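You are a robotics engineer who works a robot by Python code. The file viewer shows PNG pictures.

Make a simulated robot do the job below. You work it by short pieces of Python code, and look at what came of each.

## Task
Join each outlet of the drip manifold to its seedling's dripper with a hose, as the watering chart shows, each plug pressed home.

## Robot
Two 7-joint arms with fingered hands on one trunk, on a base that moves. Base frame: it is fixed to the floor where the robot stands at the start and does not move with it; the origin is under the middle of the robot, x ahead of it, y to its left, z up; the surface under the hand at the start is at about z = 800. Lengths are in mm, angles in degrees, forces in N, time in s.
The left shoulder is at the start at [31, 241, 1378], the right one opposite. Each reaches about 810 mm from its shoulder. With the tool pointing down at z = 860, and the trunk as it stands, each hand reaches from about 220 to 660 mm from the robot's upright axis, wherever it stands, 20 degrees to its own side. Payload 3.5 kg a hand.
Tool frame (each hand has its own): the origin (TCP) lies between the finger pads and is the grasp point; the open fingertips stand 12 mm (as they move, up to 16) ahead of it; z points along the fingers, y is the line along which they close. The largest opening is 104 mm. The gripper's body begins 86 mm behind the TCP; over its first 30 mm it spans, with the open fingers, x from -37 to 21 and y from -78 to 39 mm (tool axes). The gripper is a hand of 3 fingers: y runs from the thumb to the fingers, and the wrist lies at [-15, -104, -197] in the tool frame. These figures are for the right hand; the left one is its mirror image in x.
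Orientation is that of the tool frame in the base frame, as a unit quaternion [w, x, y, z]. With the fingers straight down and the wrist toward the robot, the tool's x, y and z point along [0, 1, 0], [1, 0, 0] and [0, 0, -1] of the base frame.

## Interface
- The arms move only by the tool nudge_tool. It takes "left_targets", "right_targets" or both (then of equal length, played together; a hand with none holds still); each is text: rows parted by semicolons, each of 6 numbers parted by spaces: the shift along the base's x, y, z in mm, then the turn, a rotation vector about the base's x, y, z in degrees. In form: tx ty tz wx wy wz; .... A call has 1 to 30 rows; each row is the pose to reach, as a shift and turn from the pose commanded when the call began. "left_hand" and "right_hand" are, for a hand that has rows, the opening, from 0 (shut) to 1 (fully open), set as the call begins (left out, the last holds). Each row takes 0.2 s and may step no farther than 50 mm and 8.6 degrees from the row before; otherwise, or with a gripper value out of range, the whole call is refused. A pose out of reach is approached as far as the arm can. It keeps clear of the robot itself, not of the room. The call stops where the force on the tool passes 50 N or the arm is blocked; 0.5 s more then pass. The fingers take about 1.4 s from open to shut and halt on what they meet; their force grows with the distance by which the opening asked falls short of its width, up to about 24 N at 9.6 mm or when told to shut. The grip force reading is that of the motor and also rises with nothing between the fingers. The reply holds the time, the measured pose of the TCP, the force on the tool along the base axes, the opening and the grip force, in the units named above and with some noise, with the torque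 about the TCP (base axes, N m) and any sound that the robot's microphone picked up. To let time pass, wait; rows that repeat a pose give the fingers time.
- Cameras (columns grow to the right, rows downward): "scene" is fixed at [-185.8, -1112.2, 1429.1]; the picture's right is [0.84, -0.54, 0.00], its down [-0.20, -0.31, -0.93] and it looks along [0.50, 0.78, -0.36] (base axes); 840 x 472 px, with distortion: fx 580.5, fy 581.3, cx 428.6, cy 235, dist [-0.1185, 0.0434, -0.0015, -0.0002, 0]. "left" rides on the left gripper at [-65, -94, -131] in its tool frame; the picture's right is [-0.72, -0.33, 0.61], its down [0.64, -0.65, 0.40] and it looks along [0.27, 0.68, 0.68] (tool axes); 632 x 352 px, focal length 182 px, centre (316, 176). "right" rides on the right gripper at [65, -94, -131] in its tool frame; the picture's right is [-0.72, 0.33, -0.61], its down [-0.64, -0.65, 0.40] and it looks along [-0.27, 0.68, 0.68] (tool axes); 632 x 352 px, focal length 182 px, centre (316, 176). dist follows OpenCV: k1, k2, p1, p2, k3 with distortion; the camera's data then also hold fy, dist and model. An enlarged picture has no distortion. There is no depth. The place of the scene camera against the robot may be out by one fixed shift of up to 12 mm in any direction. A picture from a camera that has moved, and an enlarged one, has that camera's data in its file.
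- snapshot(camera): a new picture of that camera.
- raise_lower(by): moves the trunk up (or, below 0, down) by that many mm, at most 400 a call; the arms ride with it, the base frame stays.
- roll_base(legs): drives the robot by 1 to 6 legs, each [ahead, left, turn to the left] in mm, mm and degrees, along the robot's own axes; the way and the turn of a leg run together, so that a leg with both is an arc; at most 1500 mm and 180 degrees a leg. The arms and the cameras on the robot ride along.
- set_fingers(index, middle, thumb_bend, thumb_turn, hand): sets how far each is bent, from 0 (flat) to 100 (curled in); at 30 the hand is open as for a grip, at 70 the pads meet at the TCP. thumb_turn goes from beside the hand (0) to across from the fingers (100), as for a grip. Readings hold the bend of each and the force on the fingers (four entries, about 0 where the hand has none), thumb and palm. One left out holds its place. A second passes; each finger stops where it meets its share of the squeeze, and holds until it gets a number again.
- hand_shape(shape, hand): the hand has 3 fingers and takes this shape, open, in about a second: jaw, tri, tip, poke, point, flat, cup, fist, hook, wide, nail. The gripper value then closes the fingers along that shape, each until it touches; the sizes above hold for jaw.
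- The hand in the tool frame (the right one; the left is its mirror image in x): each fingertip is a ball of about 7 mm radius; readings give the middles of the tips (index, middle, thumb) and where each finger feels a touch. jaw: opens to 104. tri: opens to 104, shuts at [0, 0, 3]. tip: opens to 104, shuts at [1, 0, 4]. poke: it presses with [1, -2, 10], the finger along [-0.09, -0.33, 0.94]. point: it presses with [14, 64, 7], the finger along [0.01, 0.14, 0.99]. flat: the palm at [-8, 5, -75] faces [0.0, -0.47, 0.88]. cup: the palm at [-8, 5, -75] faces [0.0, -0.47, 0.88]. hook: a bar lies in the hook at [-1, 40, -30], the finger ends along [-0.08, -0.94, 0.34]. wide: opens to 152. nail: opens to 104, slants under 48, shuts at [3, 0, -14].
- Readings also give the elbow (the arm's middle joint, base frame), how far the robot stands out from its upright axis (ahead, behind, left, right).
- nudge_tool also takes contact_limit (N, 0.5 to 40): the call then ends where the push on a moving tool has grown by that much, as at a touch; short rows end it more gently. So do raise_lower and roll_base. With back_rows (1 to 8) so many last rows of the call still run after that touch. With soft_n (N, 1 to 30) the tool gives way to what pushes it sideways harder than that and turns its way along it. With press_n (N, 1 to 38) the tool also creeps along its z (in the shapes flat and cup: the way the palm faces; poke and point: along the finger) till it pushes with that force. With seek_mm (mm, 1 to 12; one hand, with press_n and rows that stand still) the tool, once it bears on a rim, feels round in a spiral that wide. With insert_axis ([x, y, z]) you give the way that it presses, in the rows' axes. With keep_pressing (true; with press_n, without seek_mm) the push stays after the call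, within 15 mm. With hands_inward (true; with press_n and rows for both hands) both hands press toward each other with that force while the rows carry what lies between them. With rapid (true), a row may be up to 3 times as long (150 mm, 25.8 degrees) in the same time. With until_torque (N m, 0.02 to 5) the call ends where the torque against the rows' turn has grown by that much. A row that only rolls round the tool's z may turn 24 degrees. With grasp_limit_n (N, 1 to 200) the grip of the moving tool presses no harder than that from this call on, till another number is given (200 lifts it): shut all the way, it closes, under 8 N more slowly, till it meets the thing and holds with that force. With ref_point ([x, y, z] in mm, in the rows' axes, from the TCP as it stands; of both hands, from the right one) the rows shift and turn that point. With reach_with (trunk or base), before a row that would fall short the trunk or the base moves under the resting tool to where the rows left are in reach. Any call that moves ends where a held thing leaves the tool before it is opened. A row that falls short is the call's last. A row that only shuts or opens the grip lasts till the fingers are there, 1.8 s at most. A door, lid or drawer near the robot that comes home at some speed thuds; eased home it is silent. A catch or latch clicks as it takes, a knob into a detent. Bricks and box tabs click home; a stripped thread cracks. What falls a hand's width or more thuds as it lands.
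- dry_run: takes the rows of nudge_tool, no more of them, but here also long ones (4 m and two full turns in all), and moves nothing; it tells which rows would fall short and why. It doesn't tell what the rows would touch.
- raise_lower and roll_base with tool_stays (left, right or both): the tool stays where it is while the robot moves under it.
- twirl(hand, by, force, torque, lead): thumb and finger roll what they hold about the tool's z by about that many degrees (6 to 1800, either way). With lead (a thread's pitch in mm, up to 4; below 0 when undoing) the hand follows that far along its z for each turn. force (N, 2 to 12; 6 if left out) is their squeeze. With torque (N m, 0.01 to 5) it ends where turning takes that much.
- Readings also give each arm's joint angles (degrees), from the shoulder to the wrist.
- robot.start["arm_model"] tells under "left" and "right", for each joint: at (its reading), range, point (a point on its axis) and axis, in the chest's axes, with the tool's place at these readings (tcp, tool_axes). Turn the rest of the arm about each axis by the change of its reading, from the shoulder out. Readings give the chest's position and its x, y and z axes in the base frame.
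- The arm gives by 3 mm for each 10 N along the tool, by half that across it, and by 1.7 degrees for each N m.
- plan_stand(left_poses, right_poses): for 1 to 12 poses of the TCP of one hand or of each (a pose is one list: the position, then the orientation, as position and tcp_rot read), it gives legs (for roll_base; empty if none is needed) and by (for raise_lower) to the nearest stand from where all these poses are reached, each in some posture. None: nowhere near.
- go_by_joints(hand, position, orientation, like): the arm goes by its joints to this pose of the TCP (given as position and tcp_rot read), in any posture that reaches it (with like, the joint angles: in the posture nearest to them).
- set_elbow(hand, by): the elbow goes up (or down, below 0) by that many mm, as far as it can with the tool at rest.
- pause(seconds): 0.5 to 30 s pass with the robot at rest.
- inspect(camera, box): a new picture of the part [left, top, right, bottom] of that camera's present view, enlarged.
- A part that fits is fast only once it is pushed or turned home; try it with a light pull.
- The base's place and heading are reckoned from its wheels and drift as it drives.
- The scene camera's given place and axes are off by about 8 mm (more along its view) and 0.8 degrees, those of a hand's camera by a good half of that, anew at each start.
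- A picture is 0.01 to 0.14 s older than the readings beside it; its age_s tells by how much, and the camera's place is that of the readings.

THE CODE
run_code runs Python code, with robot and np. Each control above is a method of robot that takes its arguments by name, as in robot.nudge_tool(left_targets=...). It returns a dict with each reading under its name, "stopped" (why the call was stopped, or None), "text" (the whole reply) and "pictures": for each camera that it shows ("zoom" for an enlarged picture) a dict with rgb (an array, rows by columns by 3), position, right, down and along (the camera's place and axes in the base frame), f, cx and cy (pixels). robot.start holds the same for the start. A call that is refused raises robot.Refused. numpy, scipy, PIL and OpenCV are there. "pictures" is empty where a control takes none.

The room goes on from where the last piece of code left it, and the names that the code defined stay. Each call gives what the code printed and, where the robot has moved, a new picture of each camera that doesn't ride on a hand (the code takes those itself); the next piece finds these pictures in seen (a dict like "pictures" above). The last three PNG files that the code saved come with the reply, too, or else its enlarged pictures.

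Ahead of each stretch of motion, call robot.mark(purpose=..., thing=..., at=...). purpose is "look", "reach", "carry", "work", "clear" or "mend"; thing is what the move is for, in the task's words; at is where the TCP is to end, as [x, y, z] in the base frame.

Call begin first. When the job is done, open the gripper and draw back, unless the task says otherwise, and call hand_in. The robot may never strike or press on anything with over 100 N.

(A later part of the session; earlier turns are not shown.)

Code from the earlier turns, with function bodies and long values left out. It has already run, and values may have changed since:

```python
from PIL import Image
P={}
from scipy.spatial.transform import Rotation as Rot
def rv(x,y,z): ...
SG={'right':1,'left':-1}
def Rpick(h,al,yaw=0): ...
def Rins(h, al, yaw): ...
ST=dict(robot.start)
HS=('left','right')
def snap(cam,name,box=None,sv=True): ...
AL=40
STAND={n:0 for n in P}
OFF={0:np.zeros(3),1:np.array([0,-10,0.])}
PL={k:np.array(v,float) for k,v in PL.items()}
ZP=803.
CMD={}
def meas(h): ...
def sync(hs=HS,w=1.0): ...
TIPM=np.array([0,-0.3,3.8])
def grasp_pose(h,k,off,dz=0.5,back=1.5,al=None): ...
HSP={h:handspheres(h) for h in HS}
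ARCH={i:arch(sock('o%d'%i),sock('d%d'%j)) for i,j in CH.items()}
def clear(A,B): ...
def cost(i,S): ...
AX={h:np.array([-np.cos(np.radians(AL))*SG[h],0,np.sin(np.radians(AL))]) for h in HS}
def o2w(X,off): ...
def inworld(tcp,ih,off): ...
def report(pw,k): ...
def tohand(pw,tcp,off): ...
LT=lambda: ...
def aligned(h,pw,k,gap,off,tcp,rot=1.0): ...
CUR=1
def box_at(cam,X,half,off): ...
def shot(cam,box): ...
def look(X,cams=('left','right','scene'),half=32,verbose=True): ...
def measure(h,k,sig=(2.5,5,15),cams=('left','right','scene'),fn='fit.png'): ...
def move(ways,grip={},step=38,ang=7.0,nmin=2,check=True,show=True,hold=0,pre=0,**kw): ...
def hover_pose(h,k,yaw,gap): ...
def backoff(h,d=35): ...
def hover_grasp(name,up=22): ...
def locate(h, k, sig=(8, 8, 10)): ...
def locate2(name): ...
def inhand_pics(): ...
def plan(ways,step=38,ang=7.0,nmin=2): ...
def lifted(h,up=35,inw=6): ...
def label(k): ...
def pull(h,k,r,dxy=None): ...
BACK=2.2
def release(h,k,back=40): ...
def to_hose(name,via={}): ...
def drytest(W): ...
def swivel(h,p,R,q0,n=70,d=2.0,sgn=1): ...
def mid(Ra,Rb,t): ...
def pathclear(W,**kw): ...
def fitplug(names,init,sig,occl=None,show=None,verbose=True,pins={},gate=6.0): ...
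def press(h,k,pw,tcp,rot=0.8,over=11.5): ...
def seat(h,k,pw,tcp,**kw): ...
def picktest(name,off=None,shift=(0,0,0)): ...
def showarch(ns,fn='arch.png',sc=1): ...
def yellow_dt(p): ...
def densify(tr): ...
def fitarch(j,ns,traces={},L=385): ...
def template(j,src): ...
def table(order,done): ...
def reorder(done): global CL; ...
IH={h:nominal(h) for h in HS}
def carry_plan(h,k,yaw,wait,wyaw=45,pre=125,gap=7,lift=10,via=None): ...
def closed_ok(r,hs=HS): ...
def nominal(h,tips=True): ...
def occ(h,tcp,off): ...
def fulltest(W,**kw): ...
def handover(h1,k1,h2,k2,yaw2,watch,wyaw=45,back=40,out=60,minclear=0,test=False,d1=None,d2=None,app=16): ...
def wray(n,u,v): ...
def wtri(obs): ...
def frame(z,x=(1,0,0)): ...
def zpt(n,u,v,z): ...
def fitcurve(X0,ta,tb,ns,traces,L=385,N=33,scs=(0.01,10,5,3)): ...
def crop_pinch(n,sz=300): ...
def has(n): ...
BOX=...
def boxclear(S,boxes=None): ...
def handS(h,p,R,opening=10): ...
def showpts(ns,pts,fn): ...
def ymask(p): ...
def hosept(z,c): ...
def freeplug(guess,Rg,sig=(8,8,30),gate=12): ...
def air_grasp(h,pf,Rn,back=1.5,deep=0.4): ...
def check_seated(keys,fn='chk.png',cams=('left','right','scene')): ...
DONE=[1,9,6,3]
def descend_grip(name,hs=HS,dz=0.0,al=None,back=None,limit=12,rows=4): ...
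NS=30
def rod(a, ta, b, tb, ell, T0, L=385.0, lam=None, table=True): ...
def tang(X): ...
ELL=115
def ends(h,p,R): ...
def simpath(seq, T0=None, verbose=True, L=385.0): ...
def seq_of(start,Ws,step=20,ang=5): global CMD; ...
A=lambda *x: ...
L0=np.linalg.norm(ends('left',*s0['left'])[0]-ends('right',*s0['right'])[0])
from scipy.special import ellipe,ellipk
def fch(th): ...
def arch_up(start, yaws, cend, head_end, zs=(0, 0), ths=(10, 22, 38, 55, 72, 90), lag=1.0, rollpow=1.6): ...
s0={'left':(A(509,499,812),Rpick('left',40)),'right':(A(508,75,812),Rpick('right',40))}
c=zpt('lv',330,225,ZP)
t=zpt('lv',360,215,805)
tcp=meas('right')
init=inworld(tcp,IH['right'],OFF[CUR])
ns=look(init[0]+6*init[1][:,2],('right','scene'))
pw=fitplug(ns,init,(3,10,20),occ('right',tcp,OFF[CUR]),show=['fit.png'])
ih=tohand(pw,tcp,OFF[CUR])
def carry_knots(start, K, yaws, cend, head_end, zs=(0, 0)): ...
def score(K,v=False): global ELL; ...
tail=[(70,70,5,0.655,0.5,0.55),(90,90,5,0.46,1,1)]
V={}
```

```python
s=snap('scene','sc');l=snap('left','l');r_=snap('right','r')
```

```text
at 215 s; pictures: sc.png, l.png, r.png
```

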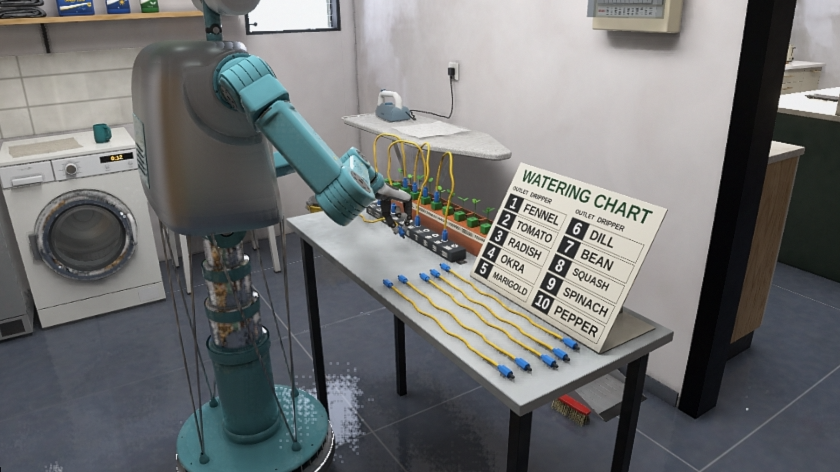

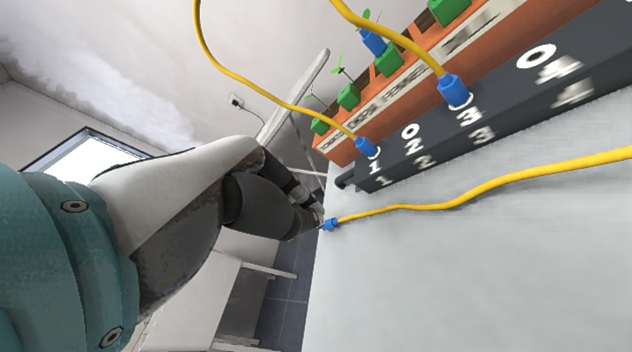

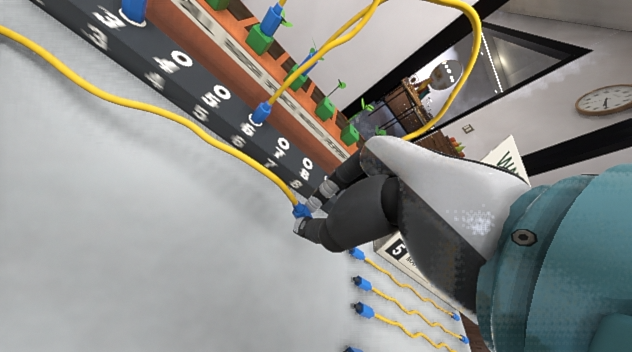

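```python
rows={}
for n,p in P.items():
    st=p.get('st',{})
    if 'time_s' in st: rows[st['time_s']]=st
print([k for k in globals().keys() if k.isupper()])
for t in sorted(rows):
    st=rows[t];o='%6.1f '%t
    for h in HS:
        if h+'_touch' in st and h+'_finger forces' in st:
            T=np.array(st[h+'_fingertips']);ff=st[h+'_finger forces']
            o+=' | %s z%.0f F%.0f/%.0f d%.1f tips %s %s touch %s'%(h[0],st[h+'_position'][2],ff[0],ff[4],T[0][1]-T[2][1],T[0].tolist(),T[2].tolist(),st[h+'_touch'])
    if '|' in o: print(o)
```

```text
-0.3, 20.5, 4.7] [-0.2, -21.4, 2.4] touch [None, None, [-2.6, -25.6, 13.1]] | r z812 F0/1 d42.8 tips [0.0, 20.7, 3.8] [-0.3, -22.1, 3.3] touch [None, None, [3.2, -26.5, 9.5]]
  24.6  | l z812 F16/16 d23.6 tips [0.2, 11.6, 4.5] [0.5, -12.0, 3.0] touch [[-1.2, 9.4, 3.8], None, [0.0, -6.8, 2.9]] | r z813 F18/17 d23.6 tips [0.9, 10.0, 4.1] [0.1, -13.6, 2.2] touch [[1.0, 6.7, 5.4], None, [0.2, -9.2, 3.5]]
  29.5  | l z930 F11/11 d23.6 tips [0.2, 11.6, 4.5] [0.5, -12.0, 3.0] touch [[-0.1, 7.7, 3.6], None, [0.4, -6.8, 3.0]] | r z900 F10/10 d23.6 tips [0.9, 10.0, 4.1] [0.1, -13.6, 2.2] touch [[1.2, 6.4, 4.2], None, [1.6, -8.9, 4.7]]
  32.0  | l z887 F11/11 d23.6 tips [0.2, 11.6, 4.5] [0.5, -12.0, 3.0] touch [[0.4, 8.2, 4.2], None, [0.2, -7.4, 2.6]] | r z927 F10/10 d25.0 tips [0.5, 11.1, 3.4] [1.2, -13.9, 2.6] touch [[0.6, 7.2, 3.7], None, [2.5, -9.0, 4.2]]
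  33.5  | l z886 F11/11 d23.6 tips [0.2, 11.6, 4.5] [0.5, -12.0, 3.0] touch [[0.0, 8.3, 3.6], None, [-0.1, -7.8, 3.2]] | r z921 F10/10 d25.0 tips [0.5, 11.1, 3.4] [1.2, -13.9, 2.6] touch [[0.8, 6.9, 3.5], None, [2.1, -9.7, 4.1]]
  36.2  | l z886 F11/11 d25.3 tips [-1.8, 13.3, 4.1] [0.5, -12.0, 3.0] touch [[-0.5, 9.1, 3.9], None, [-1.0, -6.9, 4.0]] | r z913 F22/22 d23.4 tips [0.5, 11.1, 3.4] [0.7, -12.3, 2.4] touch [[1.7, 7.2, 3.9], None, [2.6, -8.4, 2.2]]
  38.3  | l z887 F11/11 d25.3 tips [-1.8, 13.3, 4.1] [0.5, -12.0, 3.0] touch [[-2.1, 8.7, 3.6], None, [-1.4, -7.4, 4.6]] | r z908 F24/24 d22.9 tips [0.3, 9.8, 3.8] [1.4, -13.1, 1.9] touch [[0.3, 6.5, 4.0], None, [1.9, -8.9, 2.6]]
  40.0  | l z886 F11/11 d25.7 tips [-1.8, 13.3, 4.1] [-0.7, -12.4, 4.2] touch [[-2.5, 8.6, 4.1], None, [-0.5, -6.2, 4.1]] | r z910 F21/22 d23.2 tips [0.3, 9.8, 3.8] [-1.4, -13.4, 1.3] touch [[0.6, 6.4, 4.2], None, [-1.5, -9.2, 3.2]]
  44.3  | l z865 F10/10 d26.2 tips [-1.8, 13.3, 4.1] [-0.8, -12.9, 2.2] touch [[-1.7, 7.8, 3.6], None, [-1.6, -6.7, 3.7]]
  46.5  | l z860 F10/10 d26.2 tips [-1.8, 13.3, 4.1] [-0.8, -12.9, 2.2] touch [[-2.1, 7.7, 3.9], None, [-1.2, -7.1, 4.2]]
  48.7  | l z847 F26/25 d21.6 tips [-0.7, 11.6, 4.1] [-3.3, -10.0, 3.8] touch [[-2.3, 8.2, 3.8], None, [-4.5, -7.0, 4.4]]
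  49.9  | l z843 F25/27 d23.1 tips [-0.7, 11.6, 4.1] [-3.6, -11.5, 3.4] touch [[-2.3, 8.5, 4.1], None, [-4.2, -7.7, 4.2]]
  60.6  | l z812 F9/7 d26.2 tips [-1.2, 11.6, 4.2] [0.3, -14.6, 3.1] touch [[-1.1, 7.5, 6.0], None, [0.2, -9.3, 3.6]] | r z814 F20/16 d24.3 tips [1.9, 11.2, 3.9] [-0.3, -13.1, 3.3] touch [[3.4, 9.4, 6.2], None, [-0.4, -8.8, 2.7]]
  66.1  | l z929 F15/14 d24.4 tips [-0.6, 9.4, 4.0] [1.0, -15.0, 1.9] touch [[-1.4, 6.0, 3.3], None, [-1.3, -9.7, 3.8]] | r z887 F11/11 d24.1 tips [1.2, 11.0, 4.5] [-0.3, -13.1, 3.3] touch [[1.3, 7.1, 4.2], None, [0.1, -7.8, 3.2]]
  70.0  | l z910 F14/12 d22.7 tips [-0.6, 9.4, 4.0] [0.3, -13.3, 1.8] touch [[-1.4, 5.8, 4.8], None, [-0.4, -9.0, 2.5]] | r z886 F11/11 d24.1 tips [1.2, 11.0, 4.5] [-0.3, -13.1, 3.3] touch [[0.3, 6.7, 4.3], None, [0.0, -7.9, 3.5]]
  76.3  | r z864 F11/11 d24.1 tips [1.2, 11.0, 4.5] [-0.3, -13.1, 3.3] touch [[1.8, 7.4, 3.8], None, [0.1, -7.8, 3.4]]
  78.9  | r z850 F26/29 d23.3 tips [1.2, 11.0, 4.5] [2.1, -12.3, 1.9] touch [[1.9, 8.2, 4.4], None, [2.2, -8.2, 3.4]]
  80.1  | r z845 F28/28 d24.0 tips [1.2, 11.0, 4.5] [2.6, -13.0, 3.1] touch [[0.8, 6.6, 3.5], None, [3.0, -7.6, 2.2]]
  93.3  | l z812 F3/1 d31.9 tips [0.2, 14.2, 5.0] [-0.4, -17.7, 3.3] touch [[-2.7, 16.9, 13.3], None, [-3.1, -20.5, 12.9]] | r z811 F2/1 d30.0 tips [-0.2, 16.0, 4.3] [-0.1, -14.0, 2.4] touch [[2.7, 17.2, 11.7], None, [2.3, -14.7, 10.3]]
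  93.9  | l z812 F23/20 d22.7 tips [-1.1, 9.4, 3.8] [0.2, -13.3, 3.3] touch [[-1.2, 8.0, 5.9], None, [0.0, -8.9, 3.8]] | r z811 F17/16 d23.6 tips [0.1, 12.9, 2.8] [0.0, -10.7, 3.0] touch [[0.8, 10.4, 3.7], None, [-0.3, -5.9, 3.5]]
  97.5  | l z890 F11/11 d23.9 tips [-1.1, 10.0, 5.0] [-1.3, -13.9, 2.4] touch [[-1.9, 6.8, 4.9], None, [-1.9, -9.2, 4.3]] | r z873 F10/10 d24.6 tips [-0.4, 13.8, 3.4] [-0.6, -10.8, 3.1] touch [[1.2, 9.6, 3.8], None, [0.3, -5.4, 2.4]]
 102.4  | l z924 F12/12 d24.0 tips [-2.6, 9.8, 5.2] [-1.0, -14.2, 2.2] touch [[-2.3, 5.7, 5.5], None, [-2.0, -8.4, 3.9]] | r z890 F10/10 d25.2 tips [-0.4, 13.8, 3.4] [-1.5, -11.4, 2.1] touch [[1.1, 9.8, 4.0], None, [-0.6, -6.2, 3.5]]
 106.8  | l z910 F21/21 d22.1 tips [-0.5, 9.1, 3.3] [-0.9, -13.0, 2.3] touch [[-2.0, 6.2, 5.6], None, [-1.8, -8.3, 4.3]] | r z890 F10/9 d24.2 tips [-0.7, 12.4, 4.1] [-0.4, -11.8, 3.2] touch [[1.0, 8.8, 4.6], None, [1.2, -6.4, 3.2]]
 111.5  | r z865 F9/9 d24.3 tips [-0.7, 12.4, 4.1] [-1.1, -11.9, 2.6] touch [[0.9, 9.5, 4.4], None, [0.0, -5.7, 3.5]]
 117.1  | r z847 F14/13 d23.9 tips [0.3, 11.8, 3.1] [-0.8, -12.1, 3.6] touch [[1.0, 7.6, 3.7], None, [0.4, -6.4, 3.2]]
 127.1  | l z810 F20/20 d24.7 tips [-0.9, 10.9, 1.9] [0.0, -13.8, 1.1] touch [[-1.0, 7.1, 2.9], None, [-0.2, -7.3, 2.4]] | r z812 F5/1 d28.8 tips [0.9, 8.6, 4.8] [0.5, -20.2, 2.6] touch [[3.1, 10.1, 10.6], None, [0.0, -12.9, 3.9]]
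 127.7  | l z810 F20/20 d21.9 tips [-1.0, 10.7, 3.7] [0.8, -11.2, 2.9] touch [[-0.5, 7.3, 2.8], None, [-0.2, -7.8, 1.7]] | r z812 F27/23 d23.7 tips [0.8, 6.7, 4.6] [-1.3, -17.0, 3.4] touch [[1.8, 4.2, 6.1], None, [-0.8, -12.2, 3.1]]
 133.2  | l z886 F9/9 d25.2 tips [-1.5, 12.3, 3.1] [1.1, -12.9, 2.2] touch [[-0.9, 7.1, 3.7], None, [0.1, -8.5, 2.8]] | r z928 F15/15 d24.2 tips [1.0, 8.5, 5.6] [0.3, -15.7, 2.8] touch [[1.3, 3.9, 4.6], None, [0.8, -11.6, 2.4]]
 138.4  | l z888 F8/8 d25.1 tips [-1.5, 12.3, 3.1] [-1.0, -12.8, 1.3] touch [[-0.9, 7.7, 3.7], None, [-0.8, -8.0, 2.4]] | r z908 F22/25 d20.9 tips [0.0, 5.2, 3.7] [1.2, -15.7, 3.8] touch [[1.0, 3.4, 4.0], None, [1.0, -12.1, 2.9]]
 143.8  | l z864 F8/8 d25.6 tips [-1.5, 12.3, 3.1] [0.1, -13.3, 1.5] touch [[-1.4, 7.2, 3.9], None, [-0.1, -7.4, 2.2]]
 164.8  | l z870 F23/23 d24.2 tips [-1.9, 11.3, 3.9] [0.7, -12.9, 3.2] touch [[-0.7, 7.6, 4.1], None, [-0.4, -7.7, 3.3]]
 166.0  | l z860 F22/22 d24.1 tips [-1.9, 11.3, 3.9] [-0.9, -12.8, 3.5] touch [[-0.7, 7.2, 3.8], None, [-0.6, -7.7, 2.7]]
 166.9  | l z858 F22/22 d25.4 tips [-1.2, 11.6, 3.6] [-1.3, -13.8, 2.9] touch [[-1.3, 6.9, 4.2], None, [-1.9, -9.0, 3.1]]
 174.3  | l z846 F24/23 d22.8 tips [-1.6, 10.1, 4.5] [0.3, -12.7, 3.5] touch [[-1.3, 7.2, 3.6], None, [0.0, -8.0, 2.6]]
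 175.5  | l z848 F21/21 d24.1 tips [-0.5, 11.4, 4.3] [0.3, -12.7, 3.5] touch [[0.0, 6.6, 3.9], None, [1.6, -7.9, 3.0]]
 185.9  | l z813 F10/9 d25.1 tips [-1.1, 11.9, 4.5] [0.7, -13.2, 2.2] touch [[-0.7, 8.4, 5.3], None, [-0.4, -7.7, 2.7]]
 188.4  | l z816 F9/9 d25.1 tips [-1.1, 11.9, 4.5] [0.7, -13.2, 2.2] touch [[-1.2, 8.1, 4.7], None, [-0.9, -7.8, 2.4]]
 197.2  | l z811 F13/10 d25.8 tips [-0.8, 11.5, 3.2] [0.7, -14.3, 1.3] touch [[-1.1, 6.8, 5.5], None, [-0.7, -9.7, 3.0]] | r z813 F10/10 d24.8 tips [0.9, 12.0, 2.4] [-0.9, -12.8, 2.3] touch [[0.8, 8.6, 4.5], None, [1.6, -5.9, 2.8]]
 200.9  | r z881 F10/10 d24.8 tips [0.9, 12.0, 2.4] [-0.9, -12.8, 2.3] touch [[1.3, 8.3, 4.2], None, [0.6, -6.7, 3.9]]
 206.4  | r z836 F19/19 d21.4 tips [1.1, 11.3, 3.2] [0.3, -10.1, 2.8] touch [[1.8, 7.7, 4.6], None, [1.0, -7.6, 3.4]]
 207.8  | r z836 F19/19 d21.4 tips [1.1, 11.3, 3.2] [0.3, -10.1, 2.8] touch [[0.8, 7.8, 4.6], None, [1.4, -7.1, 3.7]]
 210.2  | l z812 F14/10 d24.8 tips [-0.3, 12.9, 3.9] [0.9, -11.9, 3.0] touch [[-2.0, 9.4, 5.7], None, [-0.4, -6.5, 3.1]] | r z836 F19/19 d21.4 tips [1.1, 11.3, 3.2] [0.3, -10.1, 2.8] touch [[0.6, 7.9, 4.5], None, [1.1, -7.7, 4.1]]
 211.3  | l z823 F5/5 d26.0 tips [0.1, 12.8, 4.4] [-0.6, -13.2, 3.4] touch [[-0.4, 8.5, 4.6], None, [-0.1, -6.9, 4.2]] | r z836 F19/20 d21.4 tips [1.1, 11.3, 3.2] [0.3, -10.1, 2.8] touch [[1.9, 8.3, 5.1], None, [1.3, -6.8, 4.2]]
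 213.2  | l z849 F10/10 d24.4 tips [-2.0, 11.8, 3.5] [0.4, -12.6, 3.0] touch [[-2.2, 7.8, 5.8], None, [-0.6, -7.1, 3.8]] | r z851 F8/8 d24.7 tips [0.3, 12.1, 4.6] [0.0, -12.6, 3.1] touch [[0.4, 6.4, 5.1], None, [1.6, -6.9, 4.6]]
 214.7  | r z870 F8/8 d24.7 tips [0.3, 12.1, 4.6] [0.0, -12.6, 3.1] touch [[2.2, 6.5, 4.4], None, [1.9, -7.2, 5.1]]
at 215 s; pictures: none, as the robot has not moved
```

```python
import os,time
print(os.cpu_count())
def rod2(a,ta,b,tb,ell,T0,L=385.,lam=None):
    X,T,Ma,Mb,lam=rod(a,ta,b,tb,ell,T0,L=L,lam=lam)
    w=1/(ell/1000)**3;pen=np.maximum(0.8048-X[1:,2]/1000,0)
    Fa=-(lam+np.array([0,0,w*L/1000-4e4*pen.sum()]))
    return X,T,Ma,-Mb,lam,Fa,lam
def simpath2(seq,ell=115,L=385.,verbose=True,T0=None,seed=0,keep=None):
    out=[];lam=None;rng=np.random.RandomState(seed)
    for s in seq:
        a,aa=ends('right',*s['right']);b,ab=ends('left',*s['left'])
        if T0 is None:
            t=np.linspace(0,1,NS+1)[:,None];Y=a+(b-a)*t;Y[:,0]+=4*np.sin(t[:,0]*np.pi*4);T0=tang(Y)[0]
        X,T0,Ma,Mb,lam,Fa,Fb=rod2(a,-aa,b,ab,ell,T0+rng.randn(NS,3)*2e-3,L=L,lam=lam)
        if keep is not None: keep.append(X)
        o=[]
        for h,M,F,e,ax in (('right',Ma,Fa,a,aa),('left',Mb,Fb,b,ab)):
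            y=s[h][1][:,1];pin=s[h][0]+s[h][1]@TIPM;Mt=M+np.cross((e-pin)/1000,F);o+=[Mt@y,Mt@np.cross(y,ax)]
        out.append(o+[X[15,2]-(a[2]+b[2])/2,X[15,0]-(a[0]+b[0])/2,np.linalg.norm(a-b),s['right'][0][2],s['left'][0][2]])
    out=np.array(out)
    if verbose:
        for nm,i in (('R close',0),('L close',2),('R lat',1),('L lat',3),('rise',4),('fwd',5),('zR',7),('zL',8)): print('  ',nm,np.round(out[:,i]).astype(int).tolist())
    return out
print({h:s0[h][0] for h in HS},L0)
t0=time.time()
K1=[(17.5,0,0,.988,0,0),(35,0,0,.96,0,0),(55,10,0,.89,0,0),(55,45,0,.80,.05,.1),(70,70,5,.655,.5,.55),(90,90,5,.46,1,1)]
W=carry_knots(s0,K1,{'left':25,'right':35},(550,400,890),0)
print('staggered');o=simpath2(seq_of(s0,[W],14,4),115,L0+2);print(time.time()-t0)
keep=dict(CMD);CMD=dict(s0);IHk=dict(IH)
for h in HS: IH[h]=(TIPM+2*AX[h],np.array([[0,1.,0],np.cross(AX[h],[0,1.,0]),AX[h]]).T)
W0=carry_plan('left','d3',30,(540,250,885));CMD=keep
print('original');o=simpath2(seq_of(s0,[W0],14,4),115,L0+2)
```

```text
2
{'left': array([509., 499., 812.]), 'right': array([508.,  75., 812.])} 392.5807299991784
staggered
   R close [-3, -4, -5, -6, -7, -7, -8, -8, -8, -8, -8, -8, -8, -8, -8, -6, -4, -2, 0, 0, 0, 1, 1, 1, 1, 1, 1, 0, 0, 0, 0, 0, 0, 0, 0, 0, 0, 0, 0, 0, 0, 0, 0, 0, 0, 0, 0, 1]
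   L close [3, 4, 4, 4, 4, 4, 4, 4, 4, 5, 5, 6, 7, 8, 10, 8, 5, 3, 1, 0, -1, -1, -1, -1, -1, -1, -1, -1, 0, 0, 0, 0, 0, 0, 0, 0, 0, 0, 0, 0, 1, 0, 0, 0, 0, 0, 0, 0]
   R lat [2, 2, 2, 3, 3, 3, 3, 3, 4, 4, 4, 4, 5, 5, 6, 6, 5, 4, 1, 1, 0, 0, 0, 0, 0, 0, 0, 0, 1, 1, 1, 1, 1, 1, 1, 1, 1, 1, 1, 1, 1, 1, 1, 1, 1, 1, 1, 1]
   L lat [2, 2, 2, 3, 3, 3, 3, 3, 3, 3, 3, 3, 4, 4, 4, 5, 5, 4, 2, 1, 1, 0, 0, 0, 0, 0, 0, 1, 1, 1, 1, 1, 1, 1, 1, 1, 1, 1, 1, 1, 1, 1, 1, 1, 1, 1, 1, 1]
   rise [-5, -5, -6, -8, -9, -10, -10, -10, -9, -8, -7, -5, -4, -3, -2, 16, 37, 55, 72, 79, 84, 89, 92, 96, 98, 101, 103, 105, 106, 108, 110, 112, 114, 117, 119, 121, 123, 126, 128, 130, 132, 134, 136, 139, 141, 143, 144, 145]
   fwd [17, 17, 19, 21, 22, 24, 24, 25, 26, 26, 27, 28, 31, 35, 39, 44, 39, 32, 12, 6, 4, 3, 3, 2, 1, 1, 1, 4, 7, 9, 10, 11, 12, 12, 11, 11, 9, 9, 9, 10, 10, 10, 9, 7, 6, 3, 1, 0]
   zR [812, 812, 813, 814, 816, 817, 818, 820, 821, 823, 824, 825, 826, 827, 828, 829, 830, 830, 831, 831, 831, 831, 832, 832, 832, 833, 833, 834, 836, 838, 840, 843, 847, 850, 853, 857, 860, 863, 866, 869, 872, 875, 879, 882, 885, 889, 892, 892]
   zL [812, 812, 813, 813, 814, 814, 814, 814, 814, 814, 814, 814, 814, 814, 814, 814, 815, 815, 816, 817, 819, 821, 822, 825, 827, 829, 831, 833, 836, 838, 841, 844, 847, 850, 853, 857, 860, 863, 866, 869, 872, 876, 879, 882, 886, 889, 892, 892]
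0.5566940307617188
original
   R close [-3, -4, -6, -8, -9, -11, -12, -14, -15, -17, -17, -15, -13, -10, -7, -5, -3, -1, 0, 1, 2, 3, 3, 4, 4, 4, 4, 3, 3, 3, 2, 2, 1, 1, 1, 1, 2, 2, 3, 3, 3, 3, 3, 3]
   L close [3, 4, 6, 8, 9, 11, 13, 14, 16, 17, 16, 14, 12, 9, 7, 5, 4, 3, 2, 2, 2, 2, 2, 2, 2, 2, 2, 2, 2, 2, 1, 1, 1, 1, 0, 0, 0, 0, 0, 0, 0, 0, 0, 0]
   R lat [2, 3, 3, 3, 3, 3, 4, 4, 4, 3, 6, 8, 10, 12, 12, 12, 12, 12, 11, 10, 10, 9, 8, 8, 7, 6, 6, 5, 4, 3, 2, 1, 0, 0, 0, 0, 1, 1, 0, 0, 0, 0, 0, 0]
   L lat [2, 3, 3, 3, 3, 3, 4, 4, 4, 4, 6, 9, 11, 12, 12, 12, 11, 10, 10, 9, 8, 7, 6, 6, 5, 4, 3, 2, 1, -1, -2, -3, -4, -4, -4, -4, -3, -3, -3, -2, -2, -2, -2, -2]
   rise [-5, -8, -20, -34, -42, -47, -52, -57, -61, -65, -57, -40, -18, 6, 29, 48, 65, 79, 90, 100, 107, 114, 119, 124, 127, 130, 133, 134, 136, 136, 137, 136, 135, 135, 136, 137, 138, 139, 140, 140, 141, 141, 142, 142]
   fwd [17, 20, 23, 22, 24, 30, 34, 38, 41, 44, 62, 81, 94, 102, 104, 102, 98, 92, 85, 79, 72, 66, 59, 53, 46, 40, 33, 26, 20, 13, 6, 0, -7, -8, -9, -10, -11, -12, -13, -14, -15, -15, -14, -14]
   zR [812, 816, 827, 841, 848, 851, 854, 856, 859, 861, 864, 866, 868, 870, 871, 873, 874, 876, 877, 878, 879, 880, 881, 882, 883, 883, 884, 884, 884, 885, 885, 885, 885, 885, 885, 885, 885, 885, 885, 885, 885, 885, 885, 885]
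   zL [812, 815, 827, 840, 848, 854, 860, 866, 871, 876, 881, 886, 891, 895, 899, 903, 907, 910, 914, 917, 920, 923, 925, 927, 929, 931, 933, 934, 935, 936, 937, 937, 937, 937, 937, 937, 937, 937, 936, 936, 935, 934, 929, 927]
at 215 s; pictures: none, as the robot has not moved
```

```python
im=locate('left','A5l');Image.fromarray(im).save('loc.png')
g=grasp_pose('left','A5l',None if False else np.zeros(3),dz=0,back=BACK)
inlet=[(np.array([598,487,802.]),np.array([625,515,830.]))]
for op in (10,26):
    S=handS('left',*g,opening=op);print(op,'manifold',boxclear(S,BOX[:1]),'inlet',boxclear(S,inlet),'planter',boxclear(S,BOX[1:2]),'H1',clear(S,ARCH[1]),'H3',clear(S,ARCH[3]))
print(g[0])
n=shot('left',[290,140,430,240]);Image.fromarray(P[n]['rgb'].astype(np.uint8)).save('z1.png')
tcp=meas('right');init=inworld(tcp,IH['right'],OFF[CUR]);print(init[0],init[1][:,2],IH['right'])
inhand_pics()
```

```text
locate A5l [563.9 555.3  89.6] d [ 1.9  1.9 -3. ] cost 7.2
10 manifold 15.912316475358367 inlet 0.23205598326747712 planter 60.2138257641145 H1 26.591352795974878 H3 101.16051576108718
26 manifold 15.900675395915709 inlet -1.4827442074887713 planter 55.440234906536375 H1 26.447528735369403 H3 101.16051576108718
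[564.14406549 550.70238287 811.60799553]
[518.03473079 140.83248163 864.02739179] [-0.06416166 -0.80805432 -0.58560354] (array([-1.53208889, -0.3       ,  5.08557522]), array([[ 0.        , -0.64278761, -0.76604444],
       [ 1.        ,  0.        ,  0.        ],
       [ 0.        , -0.76604444,  0.64278761]]))
at 215 s; pictures: loc.png, z1.png, ih.png
```

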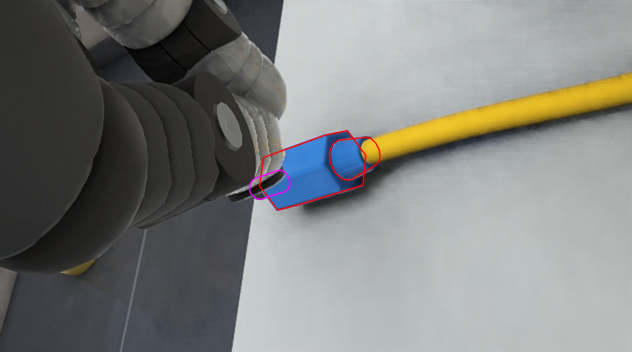

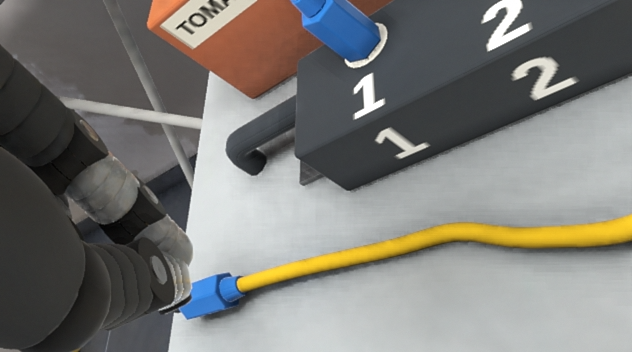

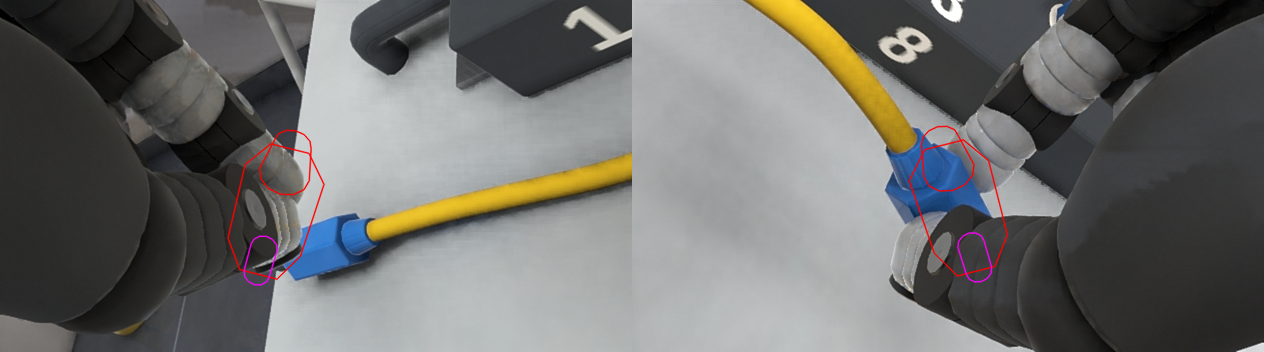

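```python
print('foot',zpt(n,255,167,802.3),'bend',zpt(n,238,145,818),'root',zpt(n,295,112,818),'corner',zpt(n,348,190,802.3),zpt(n,297,158,830.9))
print('table edge',zpt(n,209,72,802.3),zpt(n,169,350,802.3))
f=zpt(n,255,167,802.3)
IN=np.array([[f[0],y,818,6.5] for y in np.linspace(487,f[1],8)]+[[f[0],f[1],z,6.5] for z in (812,806)])
for al in (40,35,30):
  for yw in (0,-10,10):
    PLk=PL['A5l'].copy();PL['A5l']=PLk+[0,0,yw]
    g=grasp_pose('left','A5l',np.zeros(3),dz=0,back=BACK,al=al);PL['A5l']=PLk
    S=handS('left',*g,opening=26);print(al,yw,round(clear(S,IN),1),round(boxclear(S,BOX[:1]),1))
print(HSP['left'].round(0).tolist())
```

```text
foot [625.4 540.  802.3] bend [626.5 534.8 818. ] root [627.2 501.2 818. ] corner [592.1 488.1 802.3] [590.4 487.1 830.9]
table edge [714.5 586.6 802.3] [548.6 585.6 802.3]
40 0 17.5 15.9
40 -10 23.0 13.1
40 10 12.9 19.9
35 0 18.9 21.5
35 -10 23.4 18.0
35 10 15.1 25.9
30 0 20.4 26.8
30 -10 23.4 22.9
30 10 16.9 31.4
[[-0.0, 11.0, 4.0, 8.0], [-1.0, 13.0, -2.0, 8.0], [-2.0, 15.0, -9.0, 8.0], [-3.0, 17.0, -15.0, 8.0], [-3.0, 17.0, -15.0, 9.0], [-4.0, 20.0, -21.0, 9.0], [-5.0, 22.0, -26.0, 9.0], [-6.0, 25.0, -32.0, 9.0], [-7.0, 28.0, -38.0, 9.0], [-7.0, 28.0, -38.0, 10.0], [-8.0, 28.0, -45.0, 10.0], [-9.0, 28.0, -52.0, 10.0], [-10.0, 28.0, -59.0, 10.0], [-12.0, 28.0, -66.0, 10.0], [-13.0, 28.0, -73.0, 10.0], [-14.0, 28.0, -80.0, 10.0], [12.0, 2.0, -34.0, 9.0], [12.0, 9.0, -34.0, 9.0], [13.0, 16.0, -33.0, 9.0], [14.0, 23.0, -32.0, 9.0], [14.0, 30.0, -32.0, 9.0], [14.0, 30.0, -32.0, 10.0], [14.0, 30.0, -39.0, 10.0], [14.0, 30.0, -46.0, 10.0], [14.0, 30.0, -53.0, 10.0], [15.0, 31.0, -60.0, 10.0], [15.0, 31.0, -67.0, 10.0], [15.0, 31.0, -74.0, 10.0], [15.0, 31.0, -81.0, 10.0], [-0.0, -12.0, 3.0, 8.0], [-0.0, -16.0, -4.0, 8.0], [-0.0, -19.0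, -11.0, 8.0], [-0.0, -23.0, -18.0, 8.0], [-0.0, -23.0, -18.0, 10.0], [-0.0, -25.0, -25.0, 10.0], [-0.0, -27.0, -31.0, 10.0], [-0.0, -30.0, -38.0, 10.0], [-0.0, -32.0, -44.0, 10.0], [-0.0, -34.0, -51.0, 10.0], [-0.0, -34.0, -51.0, 15.0], [-0.0, -33.0, -59.0, 15.0], [-0.0, -32.0, -67.0, 15.0], [-0.0, -32.0, -74.0, 15.0], [-0.0, -31.0, -82.0, 15.0], [-0.0, -30.0, -90.0, 15.0], [-10.0, 22.0, -88.0, 18.0], [-10.0, 16.0, -92.0, 18.0], [-9.0, 10.0, -96.0, 18.0], [-8.0, 3.0, -101.0, 18.0], [-8.0, -3.0, -105.0, 18.0], [-8.0, -9.0, -109.0, 18.0], [-7.0, -15.0, -113.0, 18.0], [-6.0, -21.0, -117.0, 18.0], [-6.0, -28.0, -122.0, 18.0], [-6.0, -34.0, -126.0, 18.0], [-5.0, -40.0, -130.0, 18.0], [14.0, 22.0, -88.0, 18.0], [14.0, 16.0, -92.0, 18.0], [15.0, 10.0, -96.0, 18.0], [15.0, 3.0, -101.0, 18.0], [16.0, -3.0, -105.0, 18.0], [16.0, -9.0, -109.0, 18.0], [16.0, -15.0, -113.0, 18.0], [17.0, -21.0, -117.0, 18.0], [17.0, -28.0, -122.0, 18.0], [18.0, -34.0, -126.0, 18.0], [18.0, -40.0, -130.0, 18.0], [10.0, -52.0, -130.0, 36.0], [10.0, -57.0, -136.0, 36.0], [11.0, -61.0, -142.0, 36.0], [11.0, -66.0, -148.0, 36.0], [12.0, -71.0, -154.0, 36.0], [12.0, -76.0, -160.0, 36.0], [13.0, -80.0, -167.0, 36.0], [13.0, -85.0, -173.0, 36.0], [14.0, -90.0, -179.0, 36.0], [14.0, -95.0, -185.0, 36.0], [15.0, -99.0, -191.0, 36.0], [15.0, -104.0, -197.0, 36.0], [-65.0, -94.0, -131.0, 20.0], [-65.0, -97.0, -136.0, 20.0], [-65.0, -100.0, -140.0, 20.0], [-65.0, -100.0, -140.0, 8.0], [-59.0, -96.0, -143.0, 8.0], [-52.0, -93.0, -146.0, 8.0], [-46.0, -89.0, -149.0, 8.0], [-39.0, -86.0, -151.0, 8.0], [-33.0, -82.0, -154.0, 8.0], [-26.0, -79.0, -157.0, 8.0], [-20.0, -75.0, -160.0, 8.0]]
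at 215 s; pictures: none, as the robot has not moved
```

```python
sync()
off=OFF[CUR]
xr=508;yr=PL['A5l'][1]-np.sqrt(431**2-(PL['A5l'][0]-xr)**2);hd=np.degrees(np.arctan2(yr-PL['A5l'][1],xr-PL['A5l'][0]))
PL['A5r']=np.array([xr,yr,hd]);print(PL['A5r'])
gr=grasp_pose('right','A5r',off,dz=3.5,back=BACK+1);gl=grasp_pose('left','A5l',off,back=BACK)
W={'right':[(gr[0]+[0,3,16],mid(CMD['right'][1],gr[1],0.8)),gr],'left':[(gl[0]+[-8,-10,36],mid(CMD['left'][1],gl[1],0.8)),(gl[0]+[0,0,22],gl[1])]}
pathclear(W);print(fulltest(W,step=20,ang=6))
robot.mark(purpose='mend',thing='lay the slipped hose plug down to pinch it anew',at=gr[0].round().tolist())
r=move(W,grip={'left':0.25},step=20,ang=6,show=False)
print(r['right_position'],r['right_wrist_force'],r['right_finger forces'],r['right_touch'])
inhand_pics()
```

```text
[508.         127.98367235 -97.44854598]
 clearance {'right': (np.float64(67.8), 6, [506.0, 128.0, 815.0]), 'left': (np.float64(25.5), 1, [563.0, 545.0, 834.0]), 'hands': 85}
every row is in reach
  ! stopped in row 8 (right hand): the held thing left the tool; the commanded pose is now the measured one
Traceback (most recent call last):
  File "code120", line 11, in <module>
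    print(r['right_position'],r['right_wrist_force'],r['right_finger forces'],r['right_touch'])
                                                                              ~^^^^^^^^^^^^^^^
KeyError: 'right_touch'
at 218 s; pictures: scene
```

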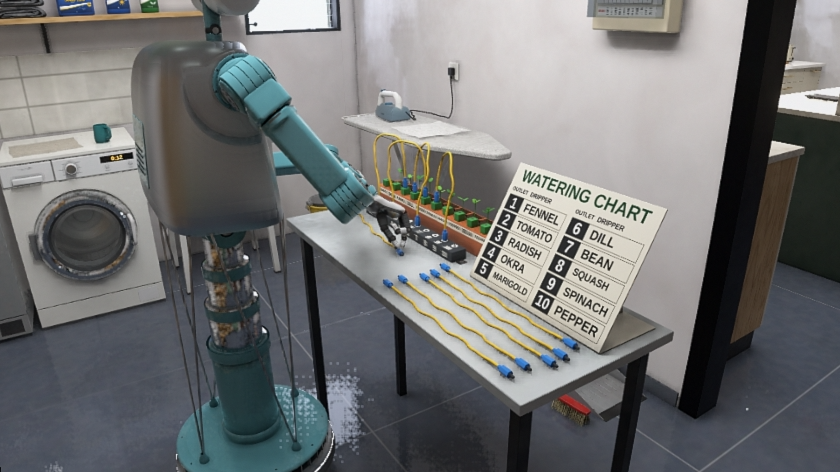

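```python
print(ST['text'])
l=snap('left','l');r_=snap('right','r');inhand_pics()
```

```text
time_s: 217.5
left_position: [554.4, 534.4, 847.4]
left_tcp_rot: [-0.189, 0.645, 0.704, 0.23]
left_wrist_force: [-0.8, 0.3, -0.3]
left_ft_torque: [-0.01, -0.01, 0.0]
left_grip_width: 26.2
left_gripper_force: 0.1
left_shape: tip
left_bend: [59.0, 93.0, 60.0, 100.0]
left_finger forces: [0.1, 0.0, 0.0, 0.1, 0.0, 0.1]
left_fingertips: [[0.3, 19.1, 4.1], [9.1, -3.2, -47.3], [0.1, -21.5, 3.1]]
left_joint angles: [20.8, 14.3, -46.4, 97.1, -30.3, -91.2, 35.7]
left_elbow: [246.0, 627.0, 997.8]
right_position: [505.5, 128.6, 830.9]
right_tcp_rot: [0.191, 0.724, 0.631, -0.204]
right_wrist_force: [0.3, -0.2, -0.3]
right_ft_torque: [0.01, 0.0, 0.0]
right_grip_width: 3.9
right_gripper_force: 7.4
right_shape: tip
right_bend: [69.0, 93.0, 71.0, 100.0]
right_finger forces: [0.1, 0.0, 0.0, 0.0, 0.0, 0.0]
right_fingertips: [[1.0, 7.9, 2.3], [-9.4, -4.3, -48.3], [0.1, -5.9, 1.1]]
right_joint angles: [35.4, 26.2, -73.4, 102.0, -8.9, -104.1, 61.1]
right_elbow: [296.1, -19.0, 1042.0]
left joints allow a turn about the tool's z of: [160.0, -70.0]
right joints allow a turn about the tool's z of: [60.0, -190.0]
trunk travel left (down, up): [-374.0, 380.0]
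robot x, y, heading: [95.9, 327.6, 0.2]
stands out: [505.0, 240.0, 364.0, 415.0]
chest position: [122.8, 330.6, 1279.7]
chest axes: [[0.9971, 0.0031, -0.0757], [-0.0031, 1.0, 0.0005], [0.0757, -0.0002, 0.9971]]
stopped in row 8 (right hand): the held thing left the tool; the commanded pose is now the measured one
at 218 s; pictures: l.png, r.png, ih.png
```

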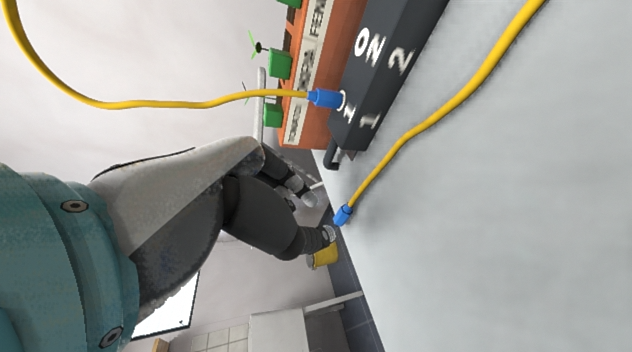

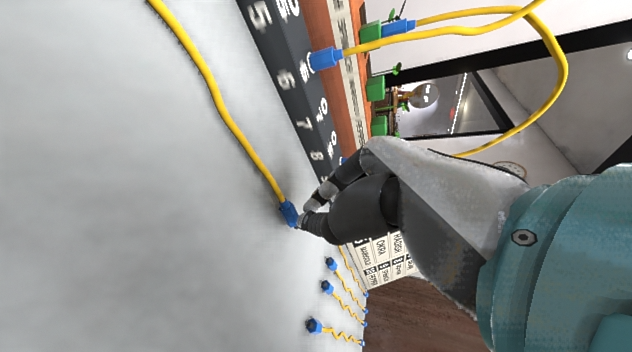

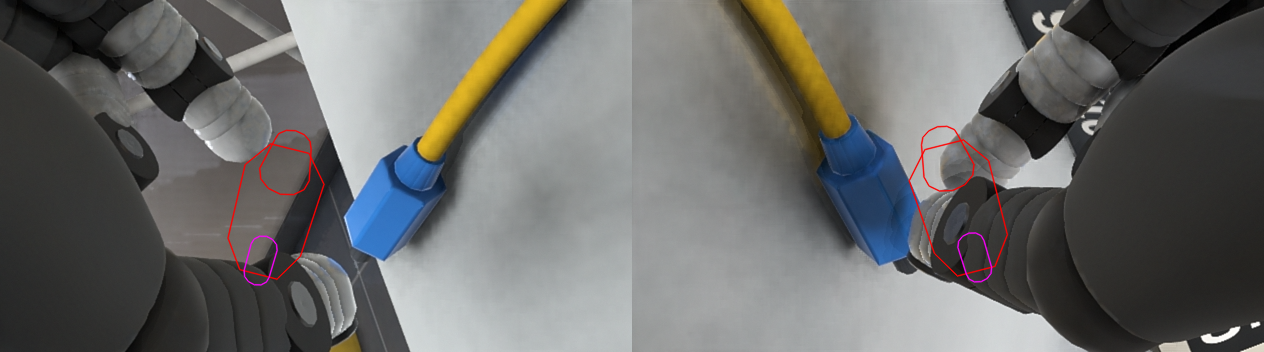

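```python
sync()
print(zpt('l' if 'l' in STAND else shot('left',None),343,214,ZP))
nr=shot('right',None);print(zpt(nr,289,213,ZP))
PL['A5r'][:2]=zpt(nr,289,213,ZP)[:2]
locate2('A5');locate2('A5')
```

```text
[564.6 557.9 808.7]
[507.4 135.8 808.7]
 locate A5l [563.9 559.4  88.2] d [-0.   4.1 -1.5] cost 7.2
 locate A5r [507.3 133.6 -98.5] d [-0.1 -2.2 -1.1] cost 5.8
left meas-cmd [0. 0. 0.] [ 0.7 -1.3 -0.2]
right meas-cmd [0. 0. 0.] [-0.2 -0.6  1.1]
 locate A5l [563.8 559.4  88.2] d [-0. -0. -0.] cost 7.2
 locate A5r [507.3 133.6 -98.6] d [ 0.  -0.1 -0.1] cost 5.3
left meas-cmd [0. 0. 0.] [ 0.7 -1.3 -0.2]
right meas-cmd [0. 0. 0.] [-0.2 -0.6  1.1]
at 218 s; pictures: loc.png
```

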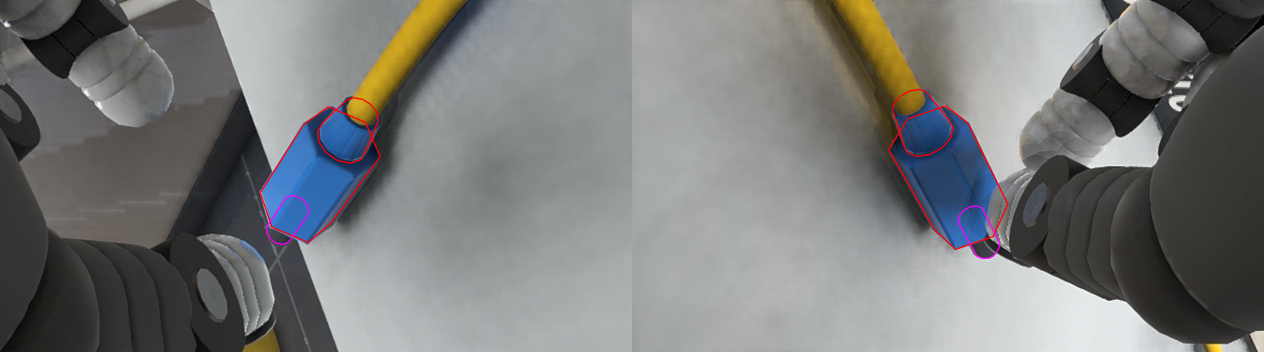

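```python
def nomIH(h): return (np.array([0,-0.3,4.4])+1.6*AX[h],np.array([[0,1.,0],np.cross(AX[h],[0,1.,0]),AX[h]]).T)
KS=[(17.5,0,0,.988,0,0),(35,0,0,.96,0,0),(55,10,0,.89,0,0),(55,45,0,.80,.05,.1),(70,70,5,.655,.5,.55),(90,90,5,.46,1,1)]
def standup(start,h,k,yaw,wait,wyaw,lead='right',K=KS,pre=60,gap=7,shift=(0,0),lift=12):
    # h goes to hover over socket k, the other waits; the arch is raised low over the table first
    o='left' if h=='right' else 'right'
    p,R=hover_pose(h,k,yaw,gap);d=-R[:,2]*[1,1,0];d/=np.linalg.norm(d)
    wait=np.array(wait,float);e={h:p+d*pre+[0,0,lift]+R@TIPM,o:wait+d*pre*0.6}
    v=e['left']-e['right'];hd=np.degrees(np.arctan2(-v[0],v[1]));cend=(e['left']+e['right'])/2
    pin={g:start[g][0]+start[g][1]@TIPM for g in HS};c0=np.linalg.norm((pin['left']-pin['right'])[:2])
    K=[((a,b) if lead=='right' else (b,a))+tuple(r) for a,b,*r in K];K[-1]=K[-1][:3]+(np.linalg.norm(v[:2])/c0,1,1)
    W=carry_knots(start,K,{h:yaw,o:wyaw},cend,hd,zs=(e['left'][2]-cend[2],e['right'][2]-cend[2]))
    for i in range(len(K)-1):
        s=min(1,(i+1)/3)*(1-K[i][4])
        for g in HS: W[g][i]=(W[g][i][0]+np.r_[shift,0]*s,W[g][i][1])
    Rw=rv(0,0,OFF[CUR][2])@Rins(o,AL,wyaw)
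    W[h]+=[(p+d*14+[0,0,lift*0.6],R),(p,R)];W[o]+=[(wait+d*6-Rw@TIPM,Rw),(wait-Rw@TIPM,Rw)]
    return W
def assess(start,W,name=None,v=True):
    seq=seq_of(start,[W],14,4)
    a,_=ends('right',*start['right']);b,_=ends('left',*start['left']);L=np.linalg.norm(a-b)
    for ell,dl in ((115,2),(105,3.5),(130,0.5)):
        kp=[];o=simpath2(seq,ell,L+dl,verbose=v and ell==115,keep=kp)
        hc=min(min(clear(np.c_[o2w(X,OFF[CUR]),np.full(len(X),2.5)],ARCH[j]) for j in DONE) for X in kp)
        print(' ell',ell,'peak R %.1f L %.1f'%(abs(o[:,0]).max(),abs(o[:,2]).max()),'hose-arch %.0f'%hc,'x range',round(min(X[:,0].min() for X in kp)),round(max(X[:,0].max() for X in kp[:25])))
    for h in HS:
        cl=[]
        for s in seq:
            S=handS(h,*s[h]);S[:,:3]=o2w(S[:,:3],OFF[CUR]);cl.append((boxclear(S,BOX[:2]+BOX[3:]),(S[8:28,2]-S[8:28,3]).min()-802.3,(S[33:,2]-S[33:,3]).min()-802.3,min(clear(S,ARCH[j]) for j in DONE)))
        print(' ',h,'boxes/table/table/arches',np.array(cl).min(0).round())
    print('  hands',round(min(clear(handS('left',*s['left']),handS('right',*s['right'])) for s in seq)))
for h in HS: IH[h]=nomIH(h)
st={h:grasp_pose(h,'A5'+h[0],OFF[CUR],dz=0,back=BACK) for h in HS}
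W=standup(st,'right','o4',30,(540,485,880),30,shift=(-12,0))
for h in HS: print(h,[w[0].round().tolist() for w in W[h]])
assess(st,W)
print(drytest({h:[st[h]]+W[h] for h in HS}))
```

```text
left [[558.0, 546.0, 814.0], [553.0, 541.0, 814.0], [547.0, 526.0, 814.0], [542.0, 512.0, 830.0], [517.0, 498.0, 857.0], [506.0, 469.0, 882.0], [532.0, 484.0, 882.0], [538.0, 487.0, 882.0]]
right [[501.0, 134.0, 818.0], [498.0, 139.0, 824.0], [496.0, 152.0, 830.0], [503.0, 173.0, 832.0], [541.0, 218.0, 854.0], [566.0, 281.0, 877.0], [606.0, 304.0, 872.0], [618.0, 311.0, 865.0]]
   R close [-3, -4, -5, -6, -7, -8, -8, -8, -8, -8, -8, -8, -8, -8, -7, -5, -3, -1, 0, 0, 0, 0, 0, 1, 1, 1, 1, 0, 0, 0, 0, 0, 0, 0, 0, 0, 0, 0, 0, 0, 0, 0, 0, 0, 0, 0, 0, 0, 0, 0, 0, 0, 0]
   L close [3, 3, 4, 4, 4, 4, 4, 4, 4, 5, 5, 6, 7, 9, 10, 7, 4, 1, 0, 0, -1, -1, -1, -1, -1, -1, -1, -1, -1, -1, 0, 0, 0, 0, 0, 0, 0, 0, 0, 0, 0, 0, 0, -1, -1, -1, -1, -1, -1, -1, -1, -1, 0]
   R lat [2, 2, 2, 2, 3, 3, 3, 3, 4, 4, 4, 4, 5, 5, 6, 6, 4, 2, 1, 0, 0, 0, 0, 0, 0, 0, 0, 1, 1, 1, 1, 1, 1, 1, 1, 1, 1, 1, 1, 1, 1, 1, 2, 2, 2, 2, 2, 2, 2, 2, 2, 2, 2]
   L lat [1, 2, 2, 2, 3, 3, 3, 3, 3, 3, 3, 3, 4, 4, 5, 5, 4, 2, 1, 0, 0, 0, 0, 0, 0, 0, 0, 1, 1, 1, 1, 1, 1, 1, 1, 1, 1, 1, 1, 1, 1, 1, 1, 1, 1, 1, 1, 1, 1, 1, 1, 0, 0]
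   rise [-4, -5, -6, -7, -8, -9, -10, -9, -9, -8, -6, -4, -3, -2, 2, 24, 46, 65, 74, 80, 84, 88, 92, 95, 98, 100, 103, 105, 107, 109, 111, 113, 115, 117, 119, 121, 123, 125, 127, 130, 133, 136, 138, 140, 142, 143, 144, 145, 145, 145, 145, 145, 145]
   fwd [17, 17, 19, 21, 23, 24, 25, 25, 26, 26, 27, 27, 30, 34, 38, 40, 31, 14, 4, 3, 2, 2, 1, 1, 0, 0, 1, 4, 7, 8, 9, 10, 10, 10, 10, 10, 9, 9, 9, 10, 10, 10, 9, 8, 6, 4, 1, 1, 1, 2, 2, 3, 4]
   zR [812, 812, 813, 814, 815, 817, 818, 819, 821, 822, 824, 825, 826, 827, 828, 829, 830, 830, 830, 830, 831, 831, 831, 831, 831, 832, 832, 833, 834, 836, 838, 841, 843, 846, 848, 851, 853, 855, 858, 861, 864, 867, 870, 873, 875, 876, 877, 877, 876, 874, 871, 867, 865]
   zL [812, 812, 812, 813, 813, 814, 814, 814, 814, 814, 814, 814, 814, 814, 814, 814, 814, 815, 816, 817, 819, 820, 823, 825, 827, 829, 831, 833, 835, 838, 840, 843, 845, 848, 851, 853, 856, 858, 861, 865, 868, 872, 875, 878, 880, 882, 882, 882, 882, 882, 882, 882, 882]
 ell 115 peak R 8.1 L 9.6 hose-arch 31 x range 497 563
 ell 105 peak R 10.0 L 13.5 hose-arch 31 x range 497 586
 ell 130 peak R 6.2 L 6.4 hose-arch 31 x range 497 562
  left boxes/table/table/arches [15. 24. 13. 30.]
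  right boxes/table/table/arches [23. 24. 13. 26.]
  hands 55
every row is in reach
at 218 s; pictures: scene
```

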